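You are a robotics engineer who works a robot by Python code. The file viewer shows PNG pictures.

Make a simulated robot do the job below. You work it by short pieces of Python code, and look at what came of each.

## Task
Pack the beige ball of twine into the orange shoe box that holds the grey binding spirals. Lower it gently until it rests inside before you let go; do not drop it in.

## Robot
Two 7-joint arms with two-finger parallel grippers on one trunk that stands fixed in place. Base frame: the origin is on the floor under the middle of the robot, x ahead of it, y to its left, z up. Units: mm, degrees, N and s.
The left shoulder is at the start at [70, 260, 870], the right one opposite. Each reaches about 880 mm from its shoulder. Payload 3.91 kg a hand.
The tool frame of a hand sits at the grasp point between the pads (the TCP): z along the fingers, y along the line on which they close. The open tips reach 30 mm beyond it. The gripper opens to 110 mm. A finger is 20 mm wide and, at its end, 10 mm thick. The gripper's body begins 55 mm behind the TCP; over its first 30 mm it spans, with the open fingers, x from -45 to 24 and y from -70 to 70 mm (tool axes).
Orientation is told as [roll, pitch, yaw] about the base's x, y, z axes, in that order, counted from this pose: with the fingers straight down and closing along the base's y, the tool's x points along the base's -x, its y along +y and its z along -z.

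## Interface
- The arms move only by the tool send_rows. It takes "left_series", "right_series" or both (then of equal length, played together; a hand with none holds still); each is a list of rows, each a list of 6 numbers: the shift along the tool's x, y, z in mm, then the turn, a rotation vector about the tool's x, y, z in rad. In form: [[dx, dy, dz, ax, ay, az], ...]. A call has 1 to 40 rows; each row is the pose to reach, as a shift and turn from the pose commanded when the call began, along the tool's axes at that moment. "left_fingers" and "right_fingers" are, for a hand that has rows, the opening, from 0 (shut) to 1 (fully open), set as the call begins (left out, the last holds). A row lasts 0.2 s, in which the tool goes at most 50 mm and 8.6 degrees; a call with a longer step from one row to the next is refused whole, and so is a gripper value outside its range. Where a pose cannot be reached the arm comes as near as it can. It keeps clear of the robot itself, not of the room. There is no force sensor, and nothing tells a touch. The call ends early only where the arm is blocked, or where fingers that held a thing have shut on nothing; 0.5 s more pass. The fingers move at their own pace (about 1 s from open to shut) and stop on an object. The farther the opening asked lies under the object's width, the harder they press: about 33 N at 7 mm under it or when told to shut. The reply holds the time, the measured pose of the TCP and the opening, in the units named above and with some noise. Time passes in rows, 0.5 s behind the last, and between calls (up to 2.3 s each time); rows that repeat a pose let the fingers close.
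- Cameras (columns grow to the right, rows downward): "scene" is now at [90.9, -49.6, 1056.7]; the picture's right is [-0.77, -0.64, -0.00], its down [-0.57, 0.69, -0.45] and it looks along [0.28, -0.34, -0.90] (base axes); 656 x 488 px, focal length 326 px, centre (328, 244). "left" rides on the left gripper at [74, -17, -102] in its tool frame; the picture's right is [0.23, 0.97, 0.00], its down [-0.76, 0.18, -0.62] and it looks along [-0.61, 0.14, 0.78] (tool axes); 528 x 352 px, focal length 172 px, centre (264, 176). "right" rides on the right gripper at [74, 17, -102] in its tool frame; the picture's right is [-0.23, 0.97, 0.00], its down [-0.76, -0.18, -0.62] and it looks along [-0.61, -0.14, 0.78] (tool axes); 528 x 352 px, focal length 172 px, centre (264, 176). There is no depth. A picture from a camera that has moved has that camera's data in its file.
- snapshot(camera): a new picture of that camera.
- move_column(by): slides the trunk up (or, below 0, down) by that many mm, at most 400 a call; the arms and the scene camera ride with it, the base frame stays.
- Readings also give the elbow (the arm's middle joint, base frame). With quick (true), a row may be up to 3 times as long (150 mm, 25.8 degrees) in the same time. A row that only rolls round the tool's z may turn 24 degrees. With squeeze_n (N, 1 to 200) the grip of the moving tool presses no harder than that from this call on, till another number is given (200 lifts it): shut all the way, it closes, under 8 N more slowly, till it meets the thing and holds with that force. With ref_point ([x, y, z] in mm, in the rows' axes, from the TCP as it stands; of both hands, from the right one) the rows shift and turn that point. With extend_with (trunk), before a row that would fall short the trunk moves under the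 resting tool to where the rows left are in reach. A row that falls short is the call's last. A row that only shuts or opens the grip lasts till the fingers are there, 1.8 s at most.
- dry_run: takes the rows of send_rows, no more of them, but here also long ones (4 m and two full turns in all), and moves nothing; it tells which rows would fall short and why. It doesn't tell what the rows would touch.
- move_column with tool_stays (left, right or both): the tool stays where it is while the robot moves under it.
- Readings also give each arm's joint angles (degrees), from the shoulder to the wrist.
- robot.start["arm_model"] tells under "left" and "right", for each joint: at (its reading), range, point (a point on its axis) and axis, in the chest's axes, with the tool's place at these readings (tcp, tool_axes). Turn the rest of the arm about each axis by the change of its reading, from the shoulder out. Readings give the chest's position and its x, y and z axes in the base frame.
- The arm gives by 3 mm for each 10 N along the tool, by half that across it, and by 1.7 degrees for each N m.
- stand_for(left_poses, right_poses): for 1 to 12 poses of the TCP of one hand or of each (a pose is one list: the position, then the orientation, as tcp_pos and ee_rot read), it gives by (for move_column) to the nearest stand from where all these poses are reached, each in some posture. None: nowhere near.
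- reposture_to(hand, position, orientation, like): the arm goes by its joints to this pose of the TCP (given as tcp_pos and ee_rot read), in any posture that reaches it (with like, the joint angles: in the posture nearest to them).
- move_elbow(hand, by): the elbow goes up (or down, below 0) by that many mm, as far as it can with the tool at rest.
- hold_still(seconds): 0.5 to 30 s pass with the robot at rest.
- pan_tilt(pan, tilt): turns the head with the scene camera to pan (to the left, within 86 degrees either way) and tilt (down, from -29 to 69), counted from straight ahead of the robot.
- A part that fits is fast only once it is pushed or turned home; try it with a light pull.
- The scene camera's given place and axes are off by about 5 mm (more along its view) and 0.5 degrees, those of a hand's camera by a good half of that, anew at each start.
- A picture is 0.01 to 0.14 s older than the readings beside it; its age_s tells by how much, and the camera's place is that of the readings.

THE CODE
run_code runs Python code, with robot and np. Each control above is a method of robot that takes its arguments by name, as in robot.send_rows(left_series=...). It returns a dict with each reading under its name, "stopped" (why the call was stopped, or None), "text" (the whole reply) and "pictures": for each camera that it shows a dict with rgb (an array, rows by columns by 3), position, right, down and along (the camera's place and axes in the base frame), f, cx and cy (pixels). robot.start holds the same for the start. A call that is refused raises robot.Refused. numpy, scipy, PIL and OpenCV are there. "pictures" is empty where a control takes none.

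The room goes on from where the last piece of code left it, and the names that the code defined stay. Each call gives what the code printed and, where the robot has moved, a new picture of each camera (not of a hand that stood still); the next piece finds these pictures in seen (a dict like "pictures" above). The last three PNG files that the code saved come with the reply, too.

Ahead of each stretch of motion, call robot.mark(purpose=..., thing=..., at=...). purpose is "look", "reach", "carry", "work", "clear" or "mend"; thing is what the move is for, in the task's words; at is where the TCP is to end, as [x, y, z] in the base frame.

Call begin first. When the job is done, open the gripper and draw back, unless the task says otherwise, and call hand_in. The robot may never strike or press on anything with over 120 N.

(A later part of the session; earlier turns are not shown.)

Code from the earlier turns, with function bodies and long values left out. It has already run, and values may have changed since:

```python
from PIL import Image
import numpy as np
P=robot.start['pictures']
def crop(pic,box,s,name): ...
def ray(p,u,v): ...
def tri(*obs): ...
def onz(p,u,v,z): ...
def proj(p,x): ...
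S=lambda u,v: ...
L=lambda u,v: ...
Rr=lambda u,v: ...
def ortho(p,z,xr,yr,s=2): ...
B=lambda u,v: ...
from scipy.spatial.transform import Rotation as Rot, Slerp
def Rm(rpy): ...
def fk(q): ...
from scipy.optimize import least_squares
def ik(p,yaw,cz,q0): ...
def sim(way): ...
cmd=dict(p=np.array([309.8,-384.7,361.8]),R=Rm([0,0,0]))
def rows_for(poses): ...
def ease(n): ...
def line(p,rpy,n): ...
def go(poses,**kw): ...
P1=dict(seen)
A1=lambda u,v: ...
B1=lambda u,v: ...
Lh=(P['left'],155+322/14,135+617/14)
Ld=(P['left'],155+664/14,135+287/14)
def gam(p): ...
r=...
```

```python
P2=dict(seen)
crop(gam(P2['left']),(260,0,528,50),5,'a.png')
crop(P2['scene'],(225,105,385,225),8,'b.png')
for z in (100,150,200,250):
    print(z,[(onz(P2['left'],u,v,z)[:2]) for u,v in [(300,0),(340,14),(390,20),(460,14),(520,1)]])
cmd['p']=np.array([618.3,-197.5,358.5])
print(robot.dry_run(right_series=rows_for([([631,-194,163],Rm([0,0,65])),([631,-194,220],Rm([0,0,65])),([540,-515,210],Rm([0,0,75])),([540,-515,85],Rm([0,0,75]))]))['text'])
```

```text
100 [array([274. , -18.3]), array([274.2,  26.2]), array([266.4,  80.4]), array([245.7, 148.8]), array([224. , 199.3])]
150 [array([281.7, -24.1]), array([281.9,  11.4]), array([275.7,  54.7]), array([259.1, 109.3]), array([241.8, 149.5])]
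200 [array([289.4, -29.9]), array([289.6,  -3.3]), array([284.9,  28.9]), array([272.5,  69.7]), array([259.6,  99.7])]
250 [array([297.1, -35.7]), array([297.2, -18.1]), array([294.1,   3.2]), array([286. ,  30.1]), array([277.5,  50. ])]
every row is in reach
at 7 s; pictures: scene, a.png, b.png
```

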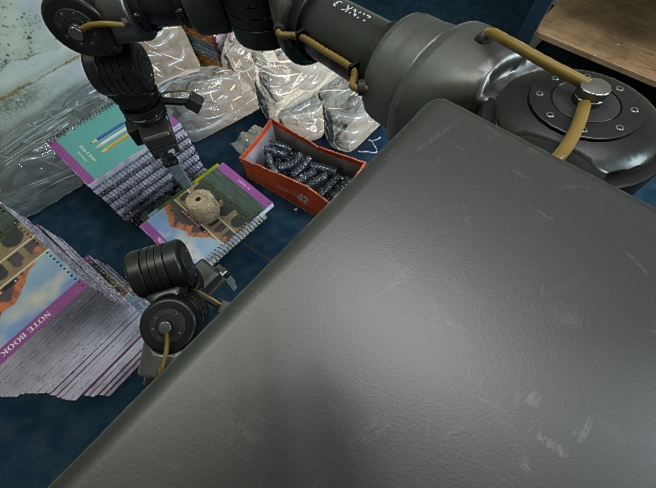

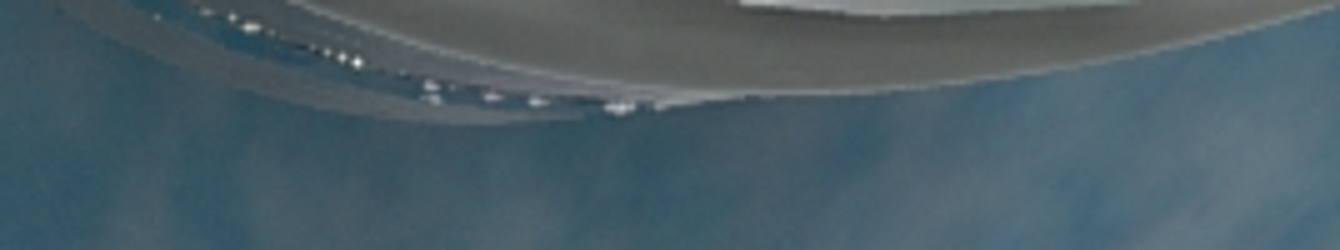

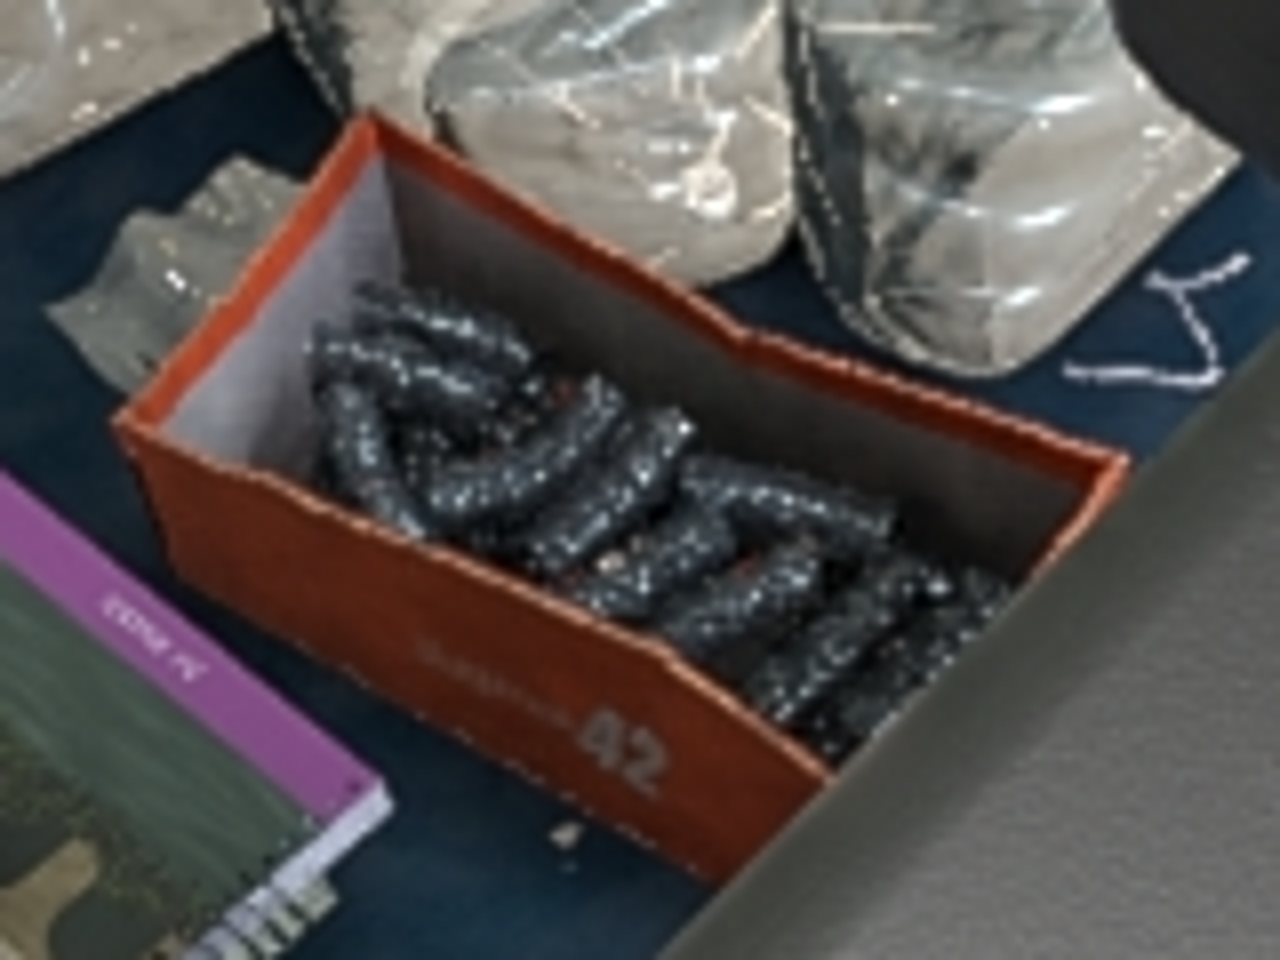

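```python
r=robot.move_column(by=-50);print(r['text'])
P3={'right':robot.snapshot(camera='right')['pictures']['right'],'scene':robot.snapshot(camera='scene')['pictures']['scene']}
crop(P3['right'],(215,70,305,160),11,'a.png')
```

```text
time_s: 8.1
left_tcp_pos: [385.6, -30.7, 221.0]
left_ee_rot: [0.0, 0.0, 0.0]
left_grip_width: 110.0
left_joint angles: [17.0, -6.6, -52.9, 97.8, 23.1, -115.2, 31.5]
left_elbow: [196.1, 191.7, 314.1]
left hand out of reach, approached as far as the arm can: row 1 (row 1: the arm would meet the robot's body; short by 28.0 mm and 0.0 degrees)
right_tcp_pos: [617.5, -196.8, 335.6]
right_ee_rot: [0.0, 0.1, 65.0]
right_grip_width: 109.8
right_joint angles: [84.5, 17.5, -92.7, 63.5, -83.8, -2.7, 70.9]
right_elbow: [437.6, -343.6, 630.4]
trunk travel left (down, up): [-176.0, 764.0]
chest position: [-0.1, 0.2, 666.5]
chest axes: [[1.0, 0.0, -0.0001], [0.0, 1.0, 0.0001], [0.0001, -0.0001, 1.0]]
head pan, tilt: [-50.4, 63.5]
at 8 s; pictures: scene, right, left, a.png
```

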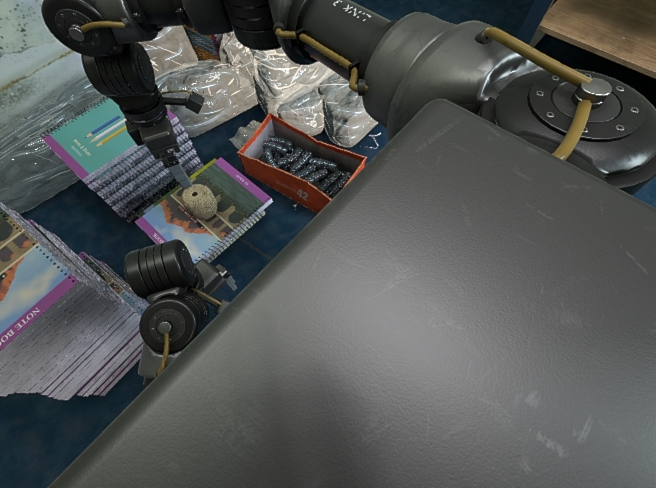

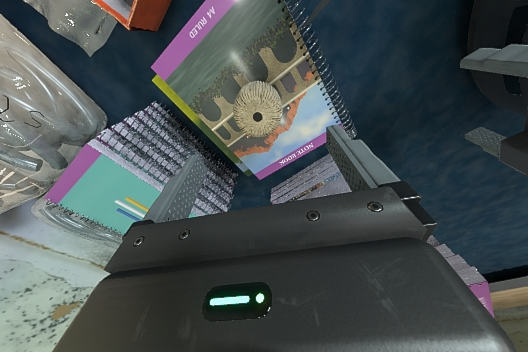

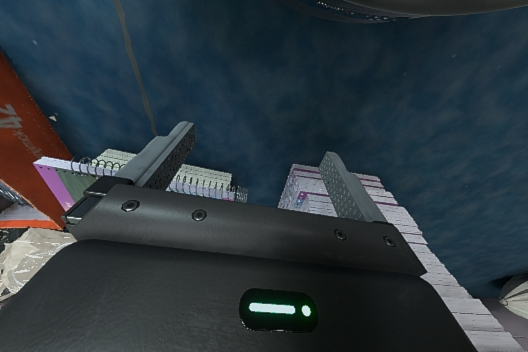

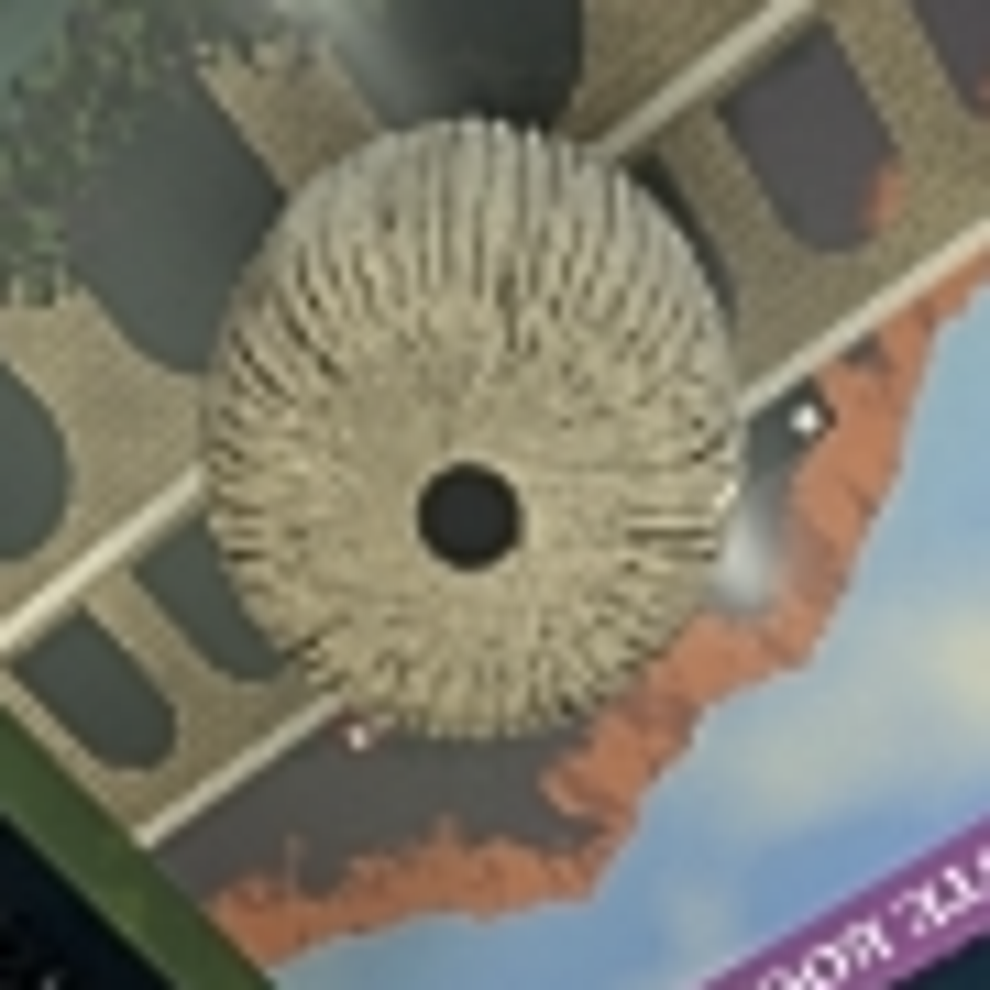

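```python
A3=lambda u,v:(P3['right'],215+u/11,70+v/11)
def blob(p,u,v,r=4,dark=True):
    g=p['rgb'].astype(float).mean(2);u0,v0=int(u),int(v)
    w=g[v0-r:v0+r+1,u0-r:u0+r+1];m=np.median(w)
    w=(m-w) if dark else (w-m);w=np.clip(w-0.35*w.max(),0,None)
    yy,xx=np.mgrid[v0-r:v0+r+1,u0-r:u0+r+1]
    return p,(w*xx).sum()/w.sum()+.5,(w*yy).sum()/w.sum()+.5
h3=blob(P3['scene'],*proj(P3['scene'],[630,-195,197]),r=5);h2=blob(P2['scene'],*proj(P2['scene'],[630,-195,197]),r=5)
print(h3[1:],h2[1:])
print('hole',tri(A3(470,517),h3),tri(A3(470,517),h2),tri(A3(470,517),Lh),tri(A3(470,517),A1(449,554)),tri(h3,B(388,381)))
print('dot',tri(A3(806,419),Ld),tri(A3(806,419),A1(795,465)))
crop(P3['scene'],(172,175,228,231),16,'a.png')
cmd['p']=np.array([617.8,-197.3,335.8])
print(robot.dry_run(right_series=rows_for(line([631,-194,162],[0,0,65],10)))['text'])
```

```text
(np.float64(194.804008908686), np.float64(194.15367483296217)) (np.float64(198.1107307635065), np.float64(199.1608870367614))
hole (array([ 628.1, -196.8,  205.4]), [0.0, 0.0]) (array([ 627.9, -197. ,  206. ]), [0.1, 0.1]) (array([ 630.7, -194.1,  194.5]), [0.2, 0.2]) (array([ 621.1, -204.4,  234.4]), [0.3, 0.3]) (array([ 642.4, -201.3,  187.9]), [0.5, 0.5])
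dot (array([ 595.7, -154.2,  122.9]), [0.1, 0.1]) (array([ 590.2, -175.1,  187.3]), [0.2, 0.2])
every row is in reach
at 8 s; pictures: scene, a.png
```

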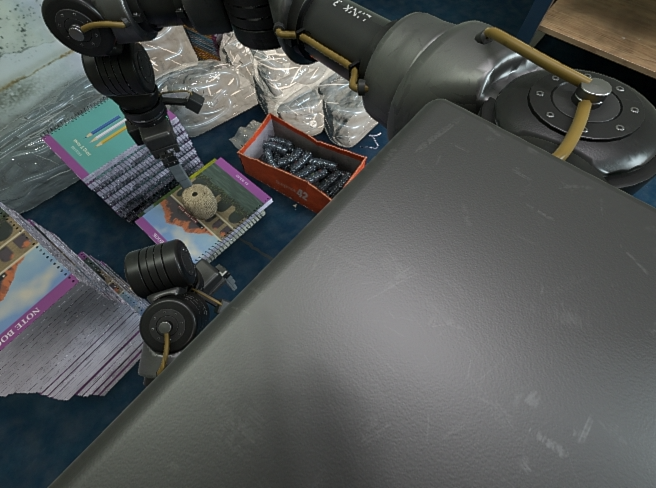

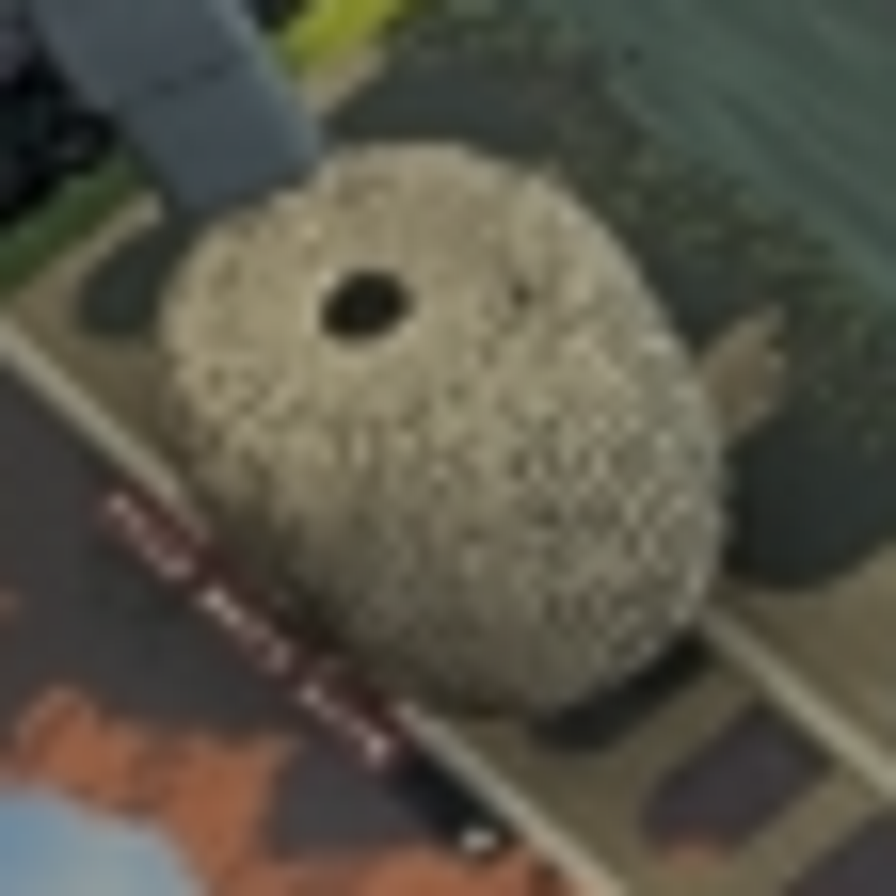

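```python
S2=lambda u,v:(P2['scene'],225+u/8,105+v/8)
def tag(D):
    for k,v in D.items(): v['cam']=k
for D in (P,P1,P2,P3): tag(D)
F={
'hole':[B(388,381),Lh,A1(449,554),A3(470,517),h2,h3],
'dot':[B(477,852),Ld,A1(795,465),A3(806,419),(P3['scene'],172+479/16,175+839/16)],
'crumb':[L(488,369),Rr(486,258),S2(565,835),blob(P2['left'],63,115,5,False),blob(P3['left'],53,118,5,False)],
'fr':[S(592,188),L(257,686),S2(368,110)],
'rk':[S(795,314),L(88,432),Rr(287,436),S2(745,332)],
'lk':[L(277,342),Rr(432,318),S2(668,655)],
'nr':[Rr(123,278),S2(1128,458)],
'nl':[L(194,120),Rr(399,181)],
'nlb':[L(385,145),Rr(412,121)],
'nb':[S(603,570),L(498,461),Rr(610,337),S2(381,778)],
'nb2':[L(980,568),Rr(1100,264)],
'speck':[L(490,163),Rr(497,93),blob(P3['left'],34,42,4,False)],
}
Z={'nlb':0,'crumb':2,'speck':0}
cams=['scene','left','right']
def corr(p,c):
    c=c[cams.index(p['cam'])];A=np.array([p['right'],p['down'],p['along']]).T
    A2=A@Rot.from_rotvec(np.radians(c[3:])).as_matrix();q=dict(p)
    q['position']=p['position']+A@c[:3];q['right'],q['down'],q['along']=A2.T;return q
sig=np.array([[4,4,7,.4,.4,.4],[2.5,2.5,4,.25,.25,.25],[2.5,2.5,4,.25,.25,.25]])
def BA():
    names=list(F);x0=np.r_[np.zeros(18),np.concatenate([tri(*F[n])[0] for n in names])]
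    def f(x):
        c=x[:18].reshape(3,6);res=[(c/sig).ravel()]
        for i,n in enumerate(names):
            X=x[18+3*i:21+3*i]
            for p,u,v in F[n]: res.append((proj(corr(p,c),X)-[u,v])/0.6)
            if n in Z: res.append([(X[2]-Z[n])/1.5])
        return np.concatenate(res)
    s=least_squares(f,x0,loss='soft_l1');c=s.x[:18].reshape(3,6);print(np.round(c,2),np.sqrt((s.fun**2).mean()))
    for i,n in enumerate(names): print(n,s.x[18+3*i:21+3*i])
    return c
C=BA()
```

```text
Traceback (most recent call last):
  File "code16", line 9, in <module>
    'crumb':[L(488,369),Rr(486,258),S2(565,835),blob(P2['left'],63,115,5,False),blob(P3['left'],53,118,5,False)],
                                                                                     ~~^^^^^^^^
KeyError: 'left'
at 8 s; pictures: none, as the robot has not moved
```

```python
P3['left']=robot.snapshot(camera='left')['pictures']['left'];tag(P3)
F={
'hole':[B(388,381),Lh,A1(449,554),A3(470,517),h2,h3],
'dot':[B(477,852),Ld,A1(795,465),A3(806,419),(P3['scene'],172+479/16,175+839/16)],
'crumb':[L(488,369),Rr(486,258),S2(565,835),blob(P2['left'],63,115,5,False),blob(P3['left'],53,118,5,False)],
'fr':[S(592,188),L(257,686),S2(368,110)],
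'rk':[S(795,314),L(88,432),Rr(287,436),S2(745,332)],
'lk':[L(277,342),Rr(432,318),S2(668,655)],
'nr':[Rr(123,278),S2(1128,458)],
'nl':[L(194,120),Rr(399,181)],
'nlb':[L(385,145),Rr(412,121)],
'nb':[S(603,570),L(498,461),Rr(610,337),S2(381,778)],
'nb2':[L(980,568),Rr(1100,264)],
'speck':[L(490,163),Rr(497,93),blob(P3['left'],34,42,4,False)],
}
Z={'nlb':0,'crumb':2,'speck':0}
cams=['scene','left','right']
def corr(p,c):
    c=c[cams.index(p['cam'])];A=np.array([p['right'],p['down'],p['along']]).T
    A2=A@Rot.from_rotvec(np.radians(c[3:])).as_matrix();q=dict(p)
    q['position']=p['position']+A@c[:3];q['right'],q['down'],q['along']=A2.T;return q
sig=np.array([[4,4,7,.4,.4,.4],[2.5,2.5,4,.25,.25,.25],[2.5,2.5,4,.25,.25,.25]])
def BA():
    names=list(F);x0=np.r_[np.zeros(18),np.concatenate([tri(*F[n])[0] for n in names])]
    def f(x):
        c=x[:18].reshape(3,6);res=[(c/sig).ravel()]
        for i,n in enumerate(names):
            X=x[18+3*i:21+3*i]
            for p,u,v in F[n]: res.append((proj(corr(p,c),X)-[u,v])/0.6)
            if n in Z: res.append([(X[2]-Z[n])/1.5])
        return np.concatenate(res)
    s=least_squares(f,x0,loss='soft_l1');c=s.x[:18].reshape(3,6);print(np.round(c,2),np.sqrt((s.fun**2).mean()))
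    for i,n in enumerate(names): print(n,s.x[18+3*i:21+3*i])
    return c
C=BA()
```

```text
[[ 0.3  2.1  0.9 -0.2  0.1 -0.3]
 [-0.1 -0.2  2.3  0.1 -0.1  0.1]
 [ 0.4 -0.2 -1.1 -0.1  0.1 -0. ]] 0.3895664269718372
hole [ 630.  -194.4  193.8]
dot [ 594.4 -154.8  122.9]
crumb [ 517.1 -408.5    1.8]
fr [ 754.1 -562.7  112.4]
rk [ 566.1 -573.2  109.9]
lk [ 487.1 -442.2  110.3]
nr [ 421.4 -628.6   96.7]
nl [ 391.  -436.5  110.7]
nlb [ 399.2 -436.6   -0.2]
nb [ 523.5 -334.1  120.1]
nb2 [531.1 -48.  119. ]
speck [ 393.7 -377.3    0.8]
at 8 s; pictures: none, as the robot has not moved
```

```python
robot.mark(purpose="reach",thing="beige ball of twine",at=[630,-194.5,166])
r=go(line([630,-194.5,166],[0,0,65],9))
```

```text
time_s: 10.2
left_tcp_pos: [385.5, -30.5, 220.5]
left_ee_rot: [0.0, 0.0, 0.0]
left_grip_width: 110.0
left_joint angles: [17.1, -6.6, -52.9, 97.9, 23.1, -115.3, 31.5]
left_elbow: [199.2, 193.1, 314.4]
right_tcp_pos: [631.5, -193.7, 165.9]
right_ee_rot: [0.1, 0.1, 65.0]
right_grip_width: 109.8
right_joint angles: [72.1, 3.5, -114.5, 31.5, -61.1, 11.1, 59.8]
right_elbow: [428.1, -252.1, 536.5]
right joints allow a turn about the tool's z of: [140.0, -260.0]
trunk travel left (down, up): [-176.0, 764.0]
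chest position: [-0.2, -0.0, 665.9]
chest axes: [[1.0, 0.0, -0.0002], [0.0, 1.0, 0.0001], [0.0002, -0.0001, 1.0]]
head pan, tilt: [-50.4, 63.5]
at 10 s; pictures: scene, right
```

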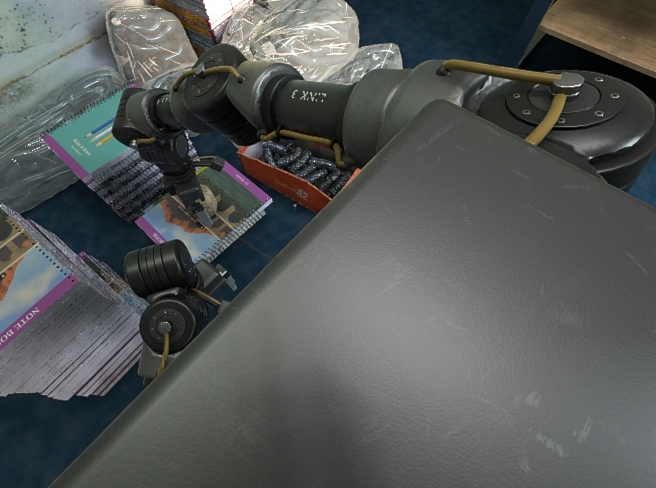

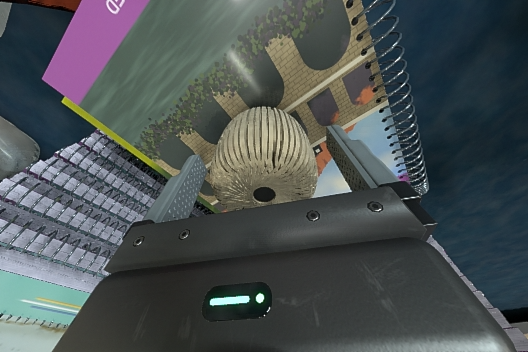

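```python
P4=dict(seen);tag(P4)
h4=blob(P4['right'],264,194,13);print(h4[1:])
F['hole'].append(h4);F['dot'].append(blob(P4['right'],317,151,3,False));print(F['dot'][-1][1:],proj(P4['right'],[594.4,-154.8,122.9]))
print(tri(h4,A3(470,517),A1(449,554)))
crop(P4['right'],(180,90,360,220),6,'a.png')
x=tri(h4,A3(470,517),A1(449,554))[0]
if np.linalg.norm(x[:2]-[631,-194])<5:
    r=go([(cmd['p'],cmd['R'])],right_fingers=0.0,squeeze_n=15)
```

```text
(np.float64(264.2789799072643), np.float64(194.8118648165577))
(np.float64(317.83784063827585), np.float64(150.86483265982798)) [318.1 149.5]
(array([ 630.5, -194.4,  193.9]), [0.5, 0.7, 0.8])
time_s: 12.7
left_tcp_pos: [385.5, -30.5, 220.5]
left_ee_rot: [0.0, 0.0, 0.0]
left_grip_width: 110.0
left_joint angles: [17.1, -6.6, -52.9, 97.9, 23.1, -115.2, 31.5]
left_elbow: [199.2, 193.1, 314.4]
right_tcp_pos: [632.9, -194.4, 165.7]
right_ee_rot: [0.2, 0.1, 65.0]
right_grip_width: 71.8
right_joint angles: [72.0, 3.1, -114.9, 30.5, -61.1, 11.7, 59.4]
right_elbow: [429.8, -251.4, 534.4]
right joints allow a turn about the tool's z of: [140.0, -260.0]
trunk travel left (down, up): [-176.0, 764.0]
chest position: [-0.3, 0.1, 665.9]
chest axes: [[1.0, 0.0, -0.0001], [0.0, 1.0, 0.0001], [0.0001, -0.0001, 1.0]]
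head pan, tilt: [-50.4, 63.5]
at 13 s; pictures: scene, right, a.png
```

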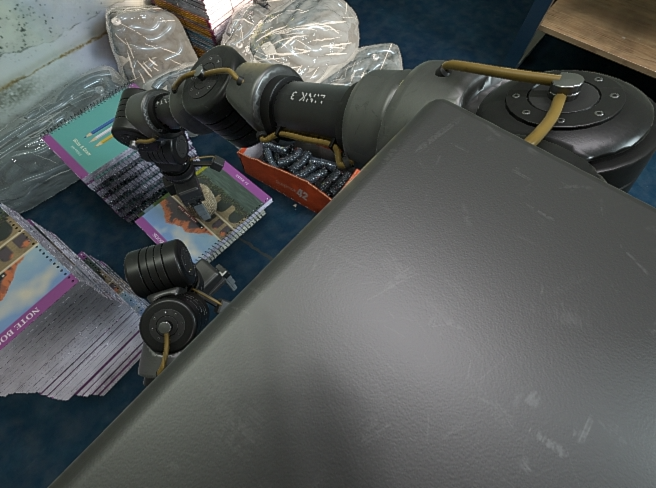

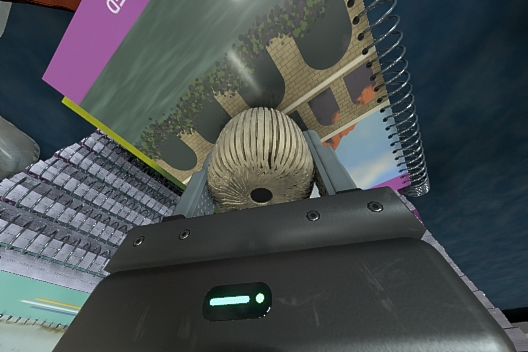

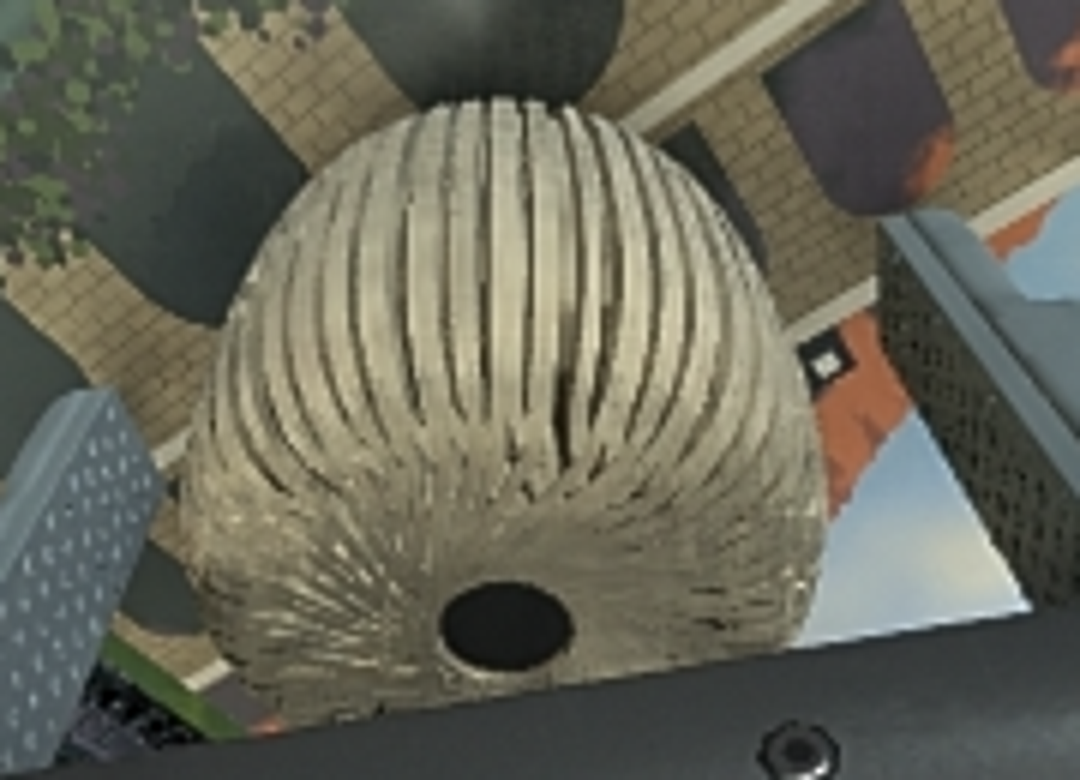

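```python
P5=dict(seen);tag(P5)
F.pop('nr');C=BA()
from PIL import ImageDraw
def panel(ps,z,xr,yr,s,name):
    ims=[]
    for p in ps:
        im=Image.fromarray(ortho(gam(corr(p,C)),z,xr,yr,s));d=ImageDraw.Draw(im)
        for x in range(-(-xr[0]//50)*50,xr[1],50):
            d.text((2,(xr[1]-x)*s),str(x),fill='yellow')
            for y in range(-(-yr[0]//50)*50,yr[1],50):
                u,v=(yr[1]-y)*s,(xr[1]-x)*s;d.ellipse((u-2,v-2,u+2,v+2),fill='yellow');d.text((u,2),str(y),fill='yellow')
        ims.append(np.array(im))
    Image.fromarray(np.hstack(ims)).save(name)
panel([P3['scene'],P['left'],P['right']],45,(380,770),(-640,-380),2,'a.png')
panel([P3['scene'],P['left'],P['right']],110,(380,770),(-640,-380),2,'b.png')
```

```text
[[ 0.   2.1  1.3 -0.2  0.  -0.3]
 [-0.1 -0.   2.8  0.1 -0.1  0.1]
 [ 0.  -0.3 -0.8 -0.1  0.2  0. ]] 0.4048245792491512
hole [ 629.7 -194.1  193.9]
dot [ 594.3 -154.3  124.1]
crumb [ 517.5 -408.     1.9]
fr [ 754.4 -562.1  112.4]
rk [ 566.6 -572.7  109.7]
lk [ 487.5 -441.7  110.1]
nl [ 391.5 -436.1  110.5]
nlb [ 399.7 -436.    -0.2]
nb [ 523.8 -333.7  120.1]
nb2 [531.1 -47.8 119.9]
speck [ 394.1 -376.7    0.9]
at 13 s; pictures: a.png, b.png
```

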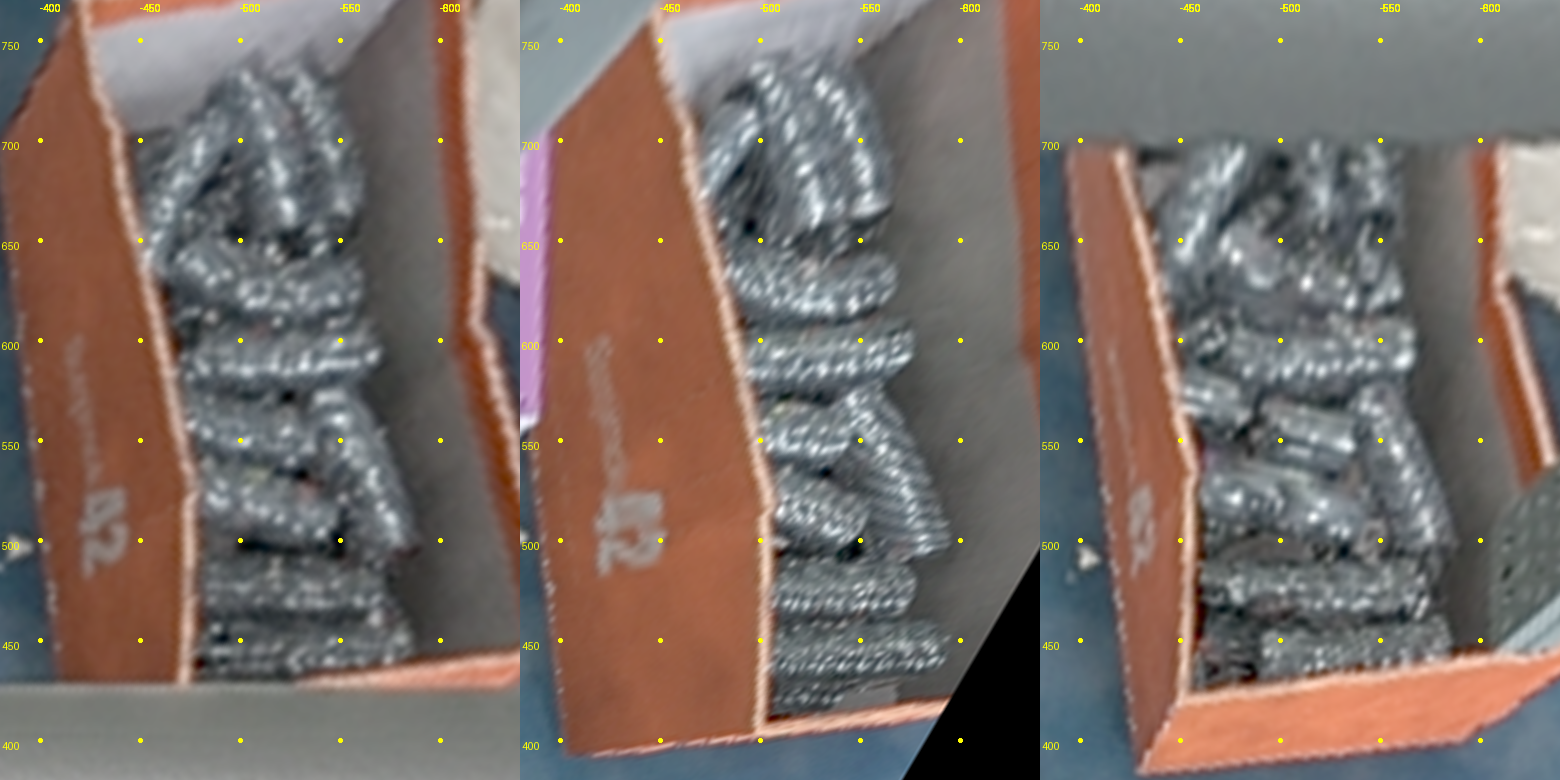

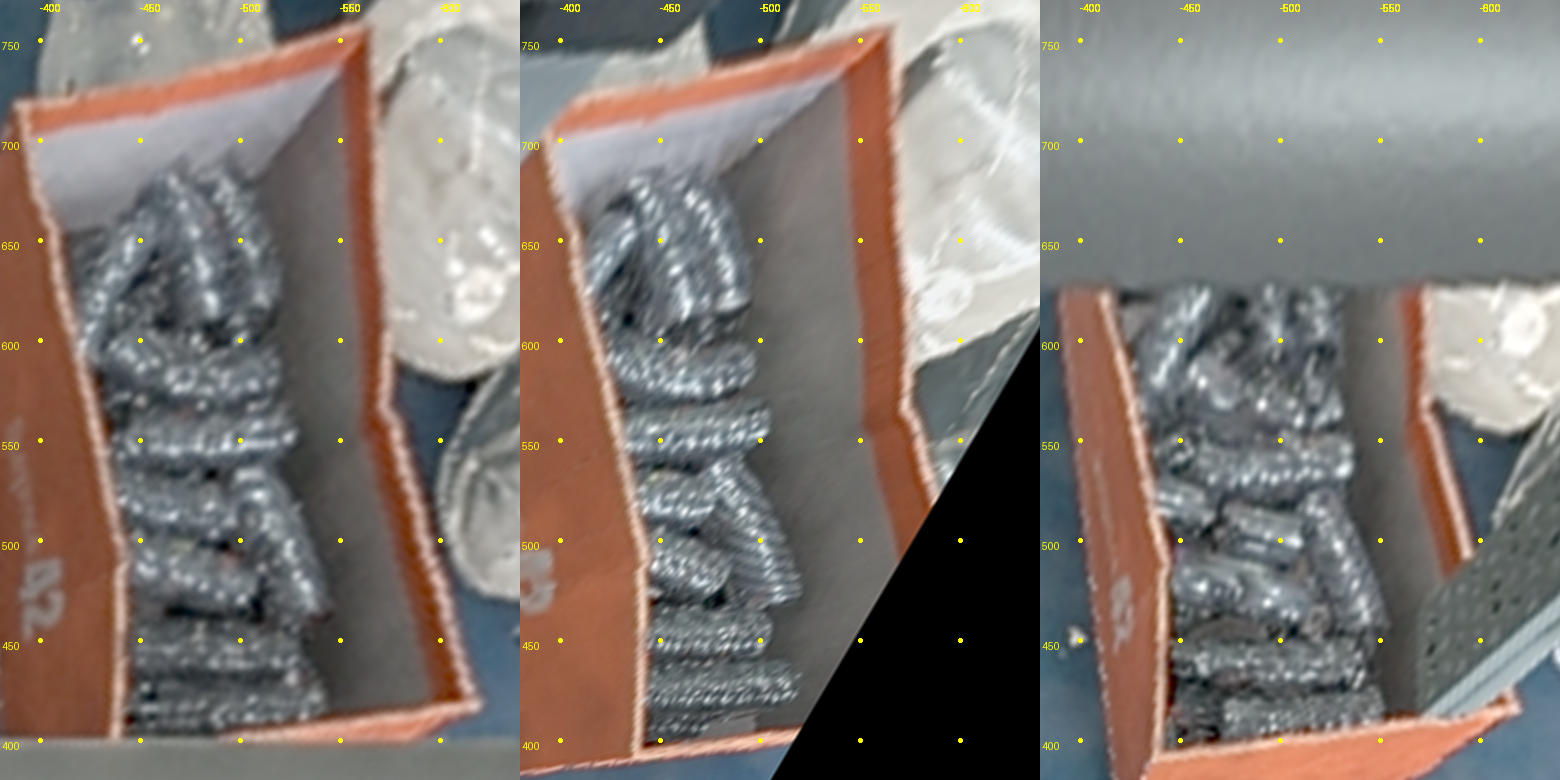

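```python
def bez(ctrl,rpy,n):
    pts=np.array([cmd['p']]+ctrl,float);t=np.linspace(0,1,400)
    from math import comb
    k=len(pts)-1;cur=sum(comb(k,i)*((t**i*(1-t)**(k-i))[:,None])*pts[i] for i in range(k+1))
    sl=np.r_[0,np.cumsum(np.linalg.norm(np.diff(cur,axis=0),axis=1))];sl/=sl[-1]
    rv=Rot.from_matrix(cmd['R'].T@Rm(rpy)).as_rotvec()
    return [(np.array([np.interp(s,sl,cur[:,j]) for j in range(3)]),cmd['R']@Rot.from_rotvec(rv*s).as_matrix()) for s in ease(n)]
robot.mark(purpose="carry",thing="beige ball of twine",at=[572,-500,108])
r=go(bez([[630,-194.5,240],[622,-215,245],[590,-380,235],[578,-460,205]],[0,0,75],15))
```

```text
time_s: 16.2
left_tcp_pos: [385.5, -30.6, 220.5]
left_ee_rot: [0.0, 0.0, 0.0]
left_grip_width: 110.0
left_joint angles: [17.0, -6.6, -52.9, 97.8, 23.1, -115.2, 31.5]
left_elbow: [199.2, 193.1, 314.4]
right_tcp_pos: [577.8, -460.3, 204.8]
right_ee_rot: [0.1, 0.0, 74.8]
right_grip_width: 71.8
right_joint angles: [78.6, 38.8, -116.2, 56.6, -57.0, 9.9, 37.9]
right_elbow: [375.9, -473.2, 593.0]
right joints allow a turn about the tool's z of: [160.0, -220.0]
trunk travel left (down, up): [-176.0, 764.0]
chest position: [-0.2, -0.1, 666.4]
chest axes: [[1.0, 0.0, -0.0003], [0.0, 1.0, 0.0003], [0.0003, -0.0003, 1.0]]
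head pan, tilt: [-50.4, 63.5]
at 16 s; pictures: scene, right
```

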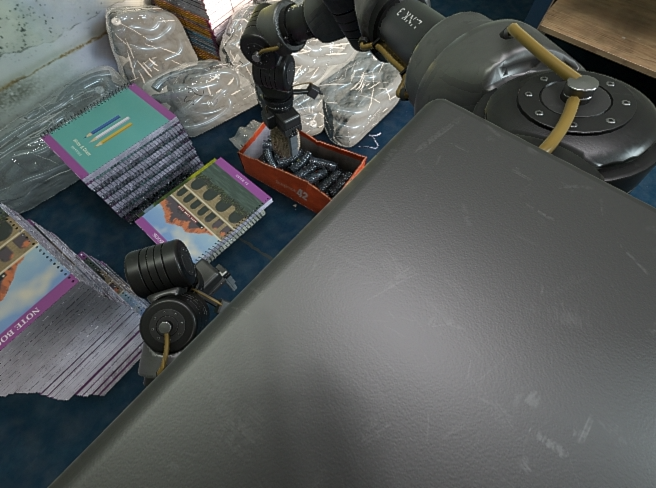

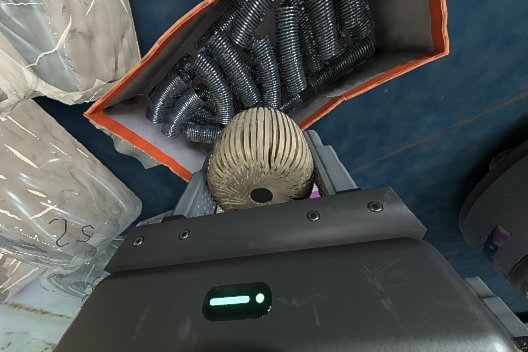

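```python
P6=dict(seen);tag(P6)
print(blob(P5['right'],261,195,13)[1:],blob(P6['right'],261,195,13)[1:])
F['fr'].append((P6['right'],83,114));F['lk'].append((P6['right'],345,99));F['nl'].append((P6['right'],449,54))
for n in ('fr','lk','nl'): print(n,tri(*[(corr(p,C),u,v) for p,u,v in F[n]]))
crop(gam(P6['right']),(140,0,390,160),5,'a.png')
panel([P3['scene'],P['right'],P6['right']],55,(450,700),(-600,-410),2.7,'b.png')
```

```text
(np.float64(261.35364679530005), np.float64(195.53519078869806)) (np.float64(261.5683115526461), np.float64(195.69128560406605))
fr (array([ 757. , -564.9,  108.8]), [1.2, 1.0, 0.7, 1.2])
lk (array([ 487.3, -441.2,  110.9]), [0.3, 0.7, 0.4, 0.5])
nl (array([ 391.8, -435.6,  110.7]), [0.5, 0.6, 0.9])
at 16 s; pictures: a.png, b.png
```

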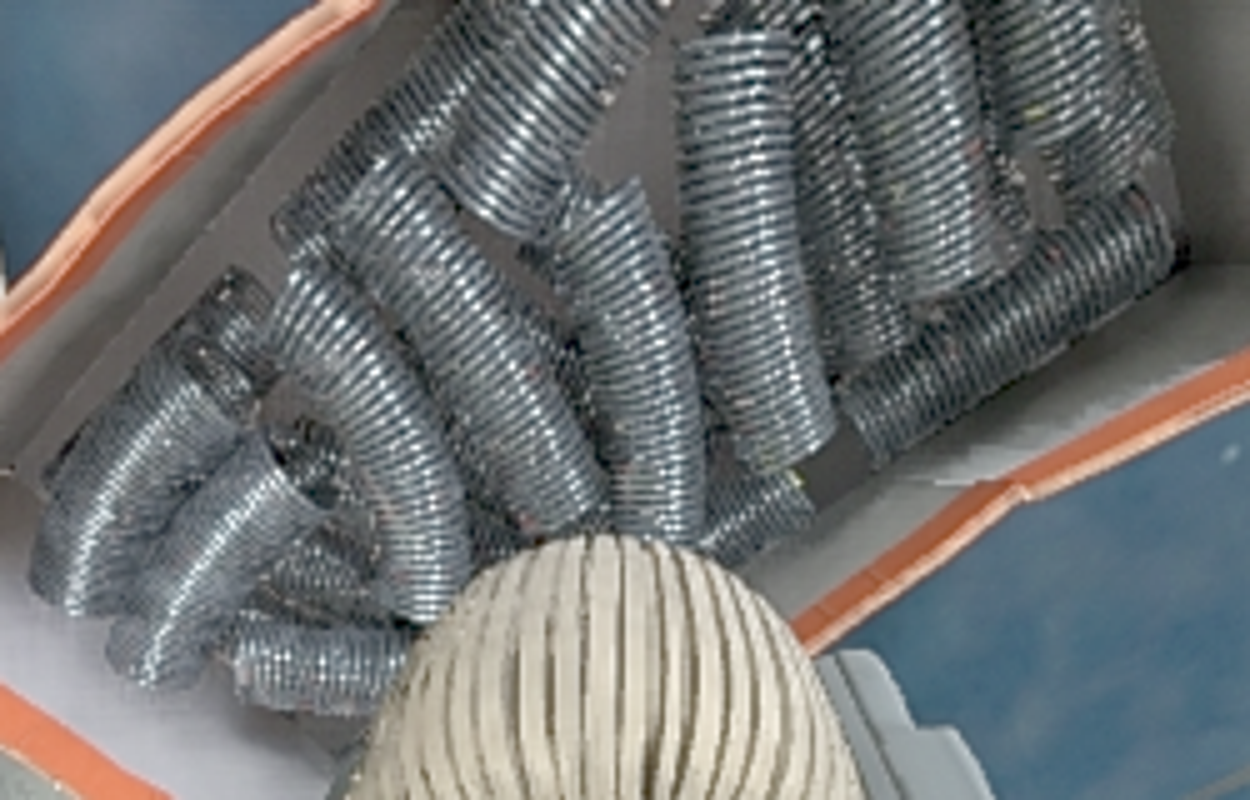

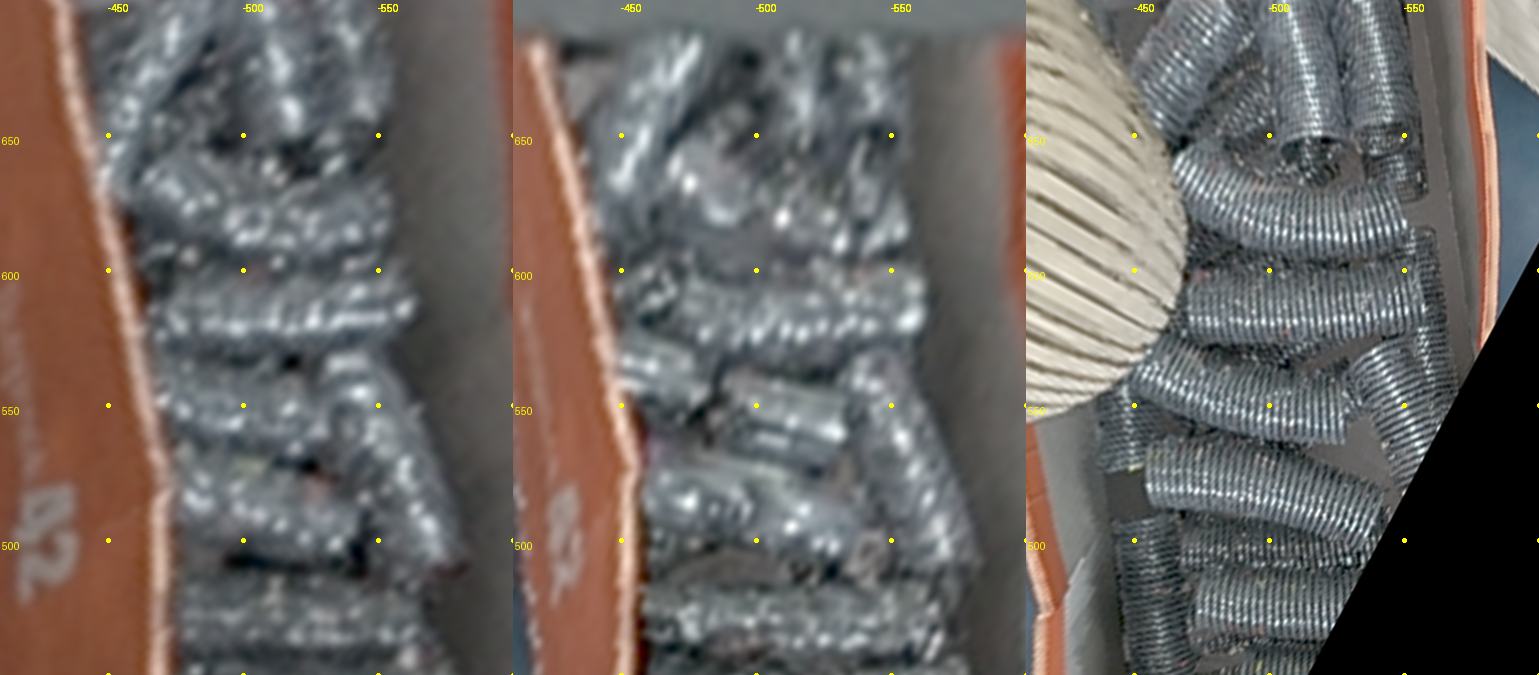

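```python
d=robot.dry_run(right_series=rows_for([([538,-500,135],Rm([0,0,75])),([538,-500,90],Rm([0,0,75]))]));print(d['text'])
if 'every row' in d['text']:
    robot.mark(purpose="carry",thing="beige ball of twine",at=[538,-500,105])
    r=go(bez([[545,-495,192],[538,-500,170],[538,-500,128]],[0,0,75],9))
```

```text
every row is in reach
time_s: 18.4
left_tcp_pos: [385.7, -30.7, 220.2]
left_ee_rot: [0.0, 0.0, 0.0]
left_grip_width: 110.0
left_joint angles: [17.0, -6.6, -52.9, 97.8, 23.1, -115.2, 31.5]
left_elbow: [199.2, 193.1, 314.4]
right_tcp_pos: [538.1, -499.2, 128.1]
right_ee_rot: [0.1, 0.0, 74.8]
right_grip_width: 71.8
right_joint angles: [68.6, 40.3, -116.1, 50.2, -48.1, 10.6, 33.1]
right_elbow: [352.2, -484.7, 543.2]
right joints allow a turn about the tool's z of: [360.0, -220.0]
trunk travel left (down, up): [-176.0, 764.0]
chest position: [-0.2, -0.1, 666.4]
chest axes: [[1.0, 0.0, -0.0003], [0.0, 1.0, 0.0003], [0.0003, -0.0003, 1.0]]
head pan, tilt: [-50.4, 63.5]
at 18 s; pictures: scene, right
```

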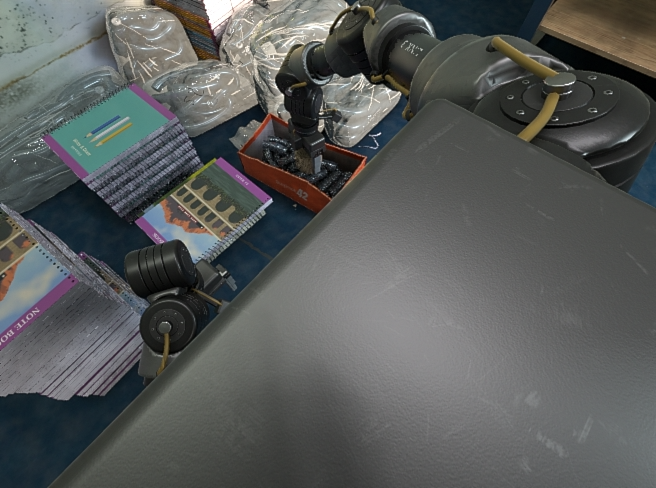

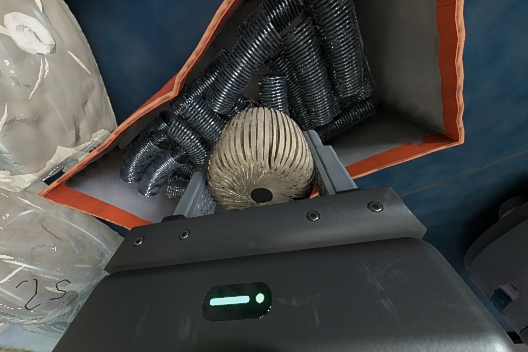

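```python
P7=dict(seen);tag(P7)
print(blob(P7['right'],261,195,13)[1:])
crop(gam(P7['right']),(140,0,390,180),5,'a.png')
panel([P6['right'],P7['right']],45,(440,660),(-600,-430),4,'b.png')
panel([P['left'],P['right'],P6['right']],42,(440,660),(-600,-430),3,'c.png')
```

```text
(np.float64(261.49194943446435), np.float64(195.83542914171653))
at 18 s; pictures: a.png, b.png, c.png
```

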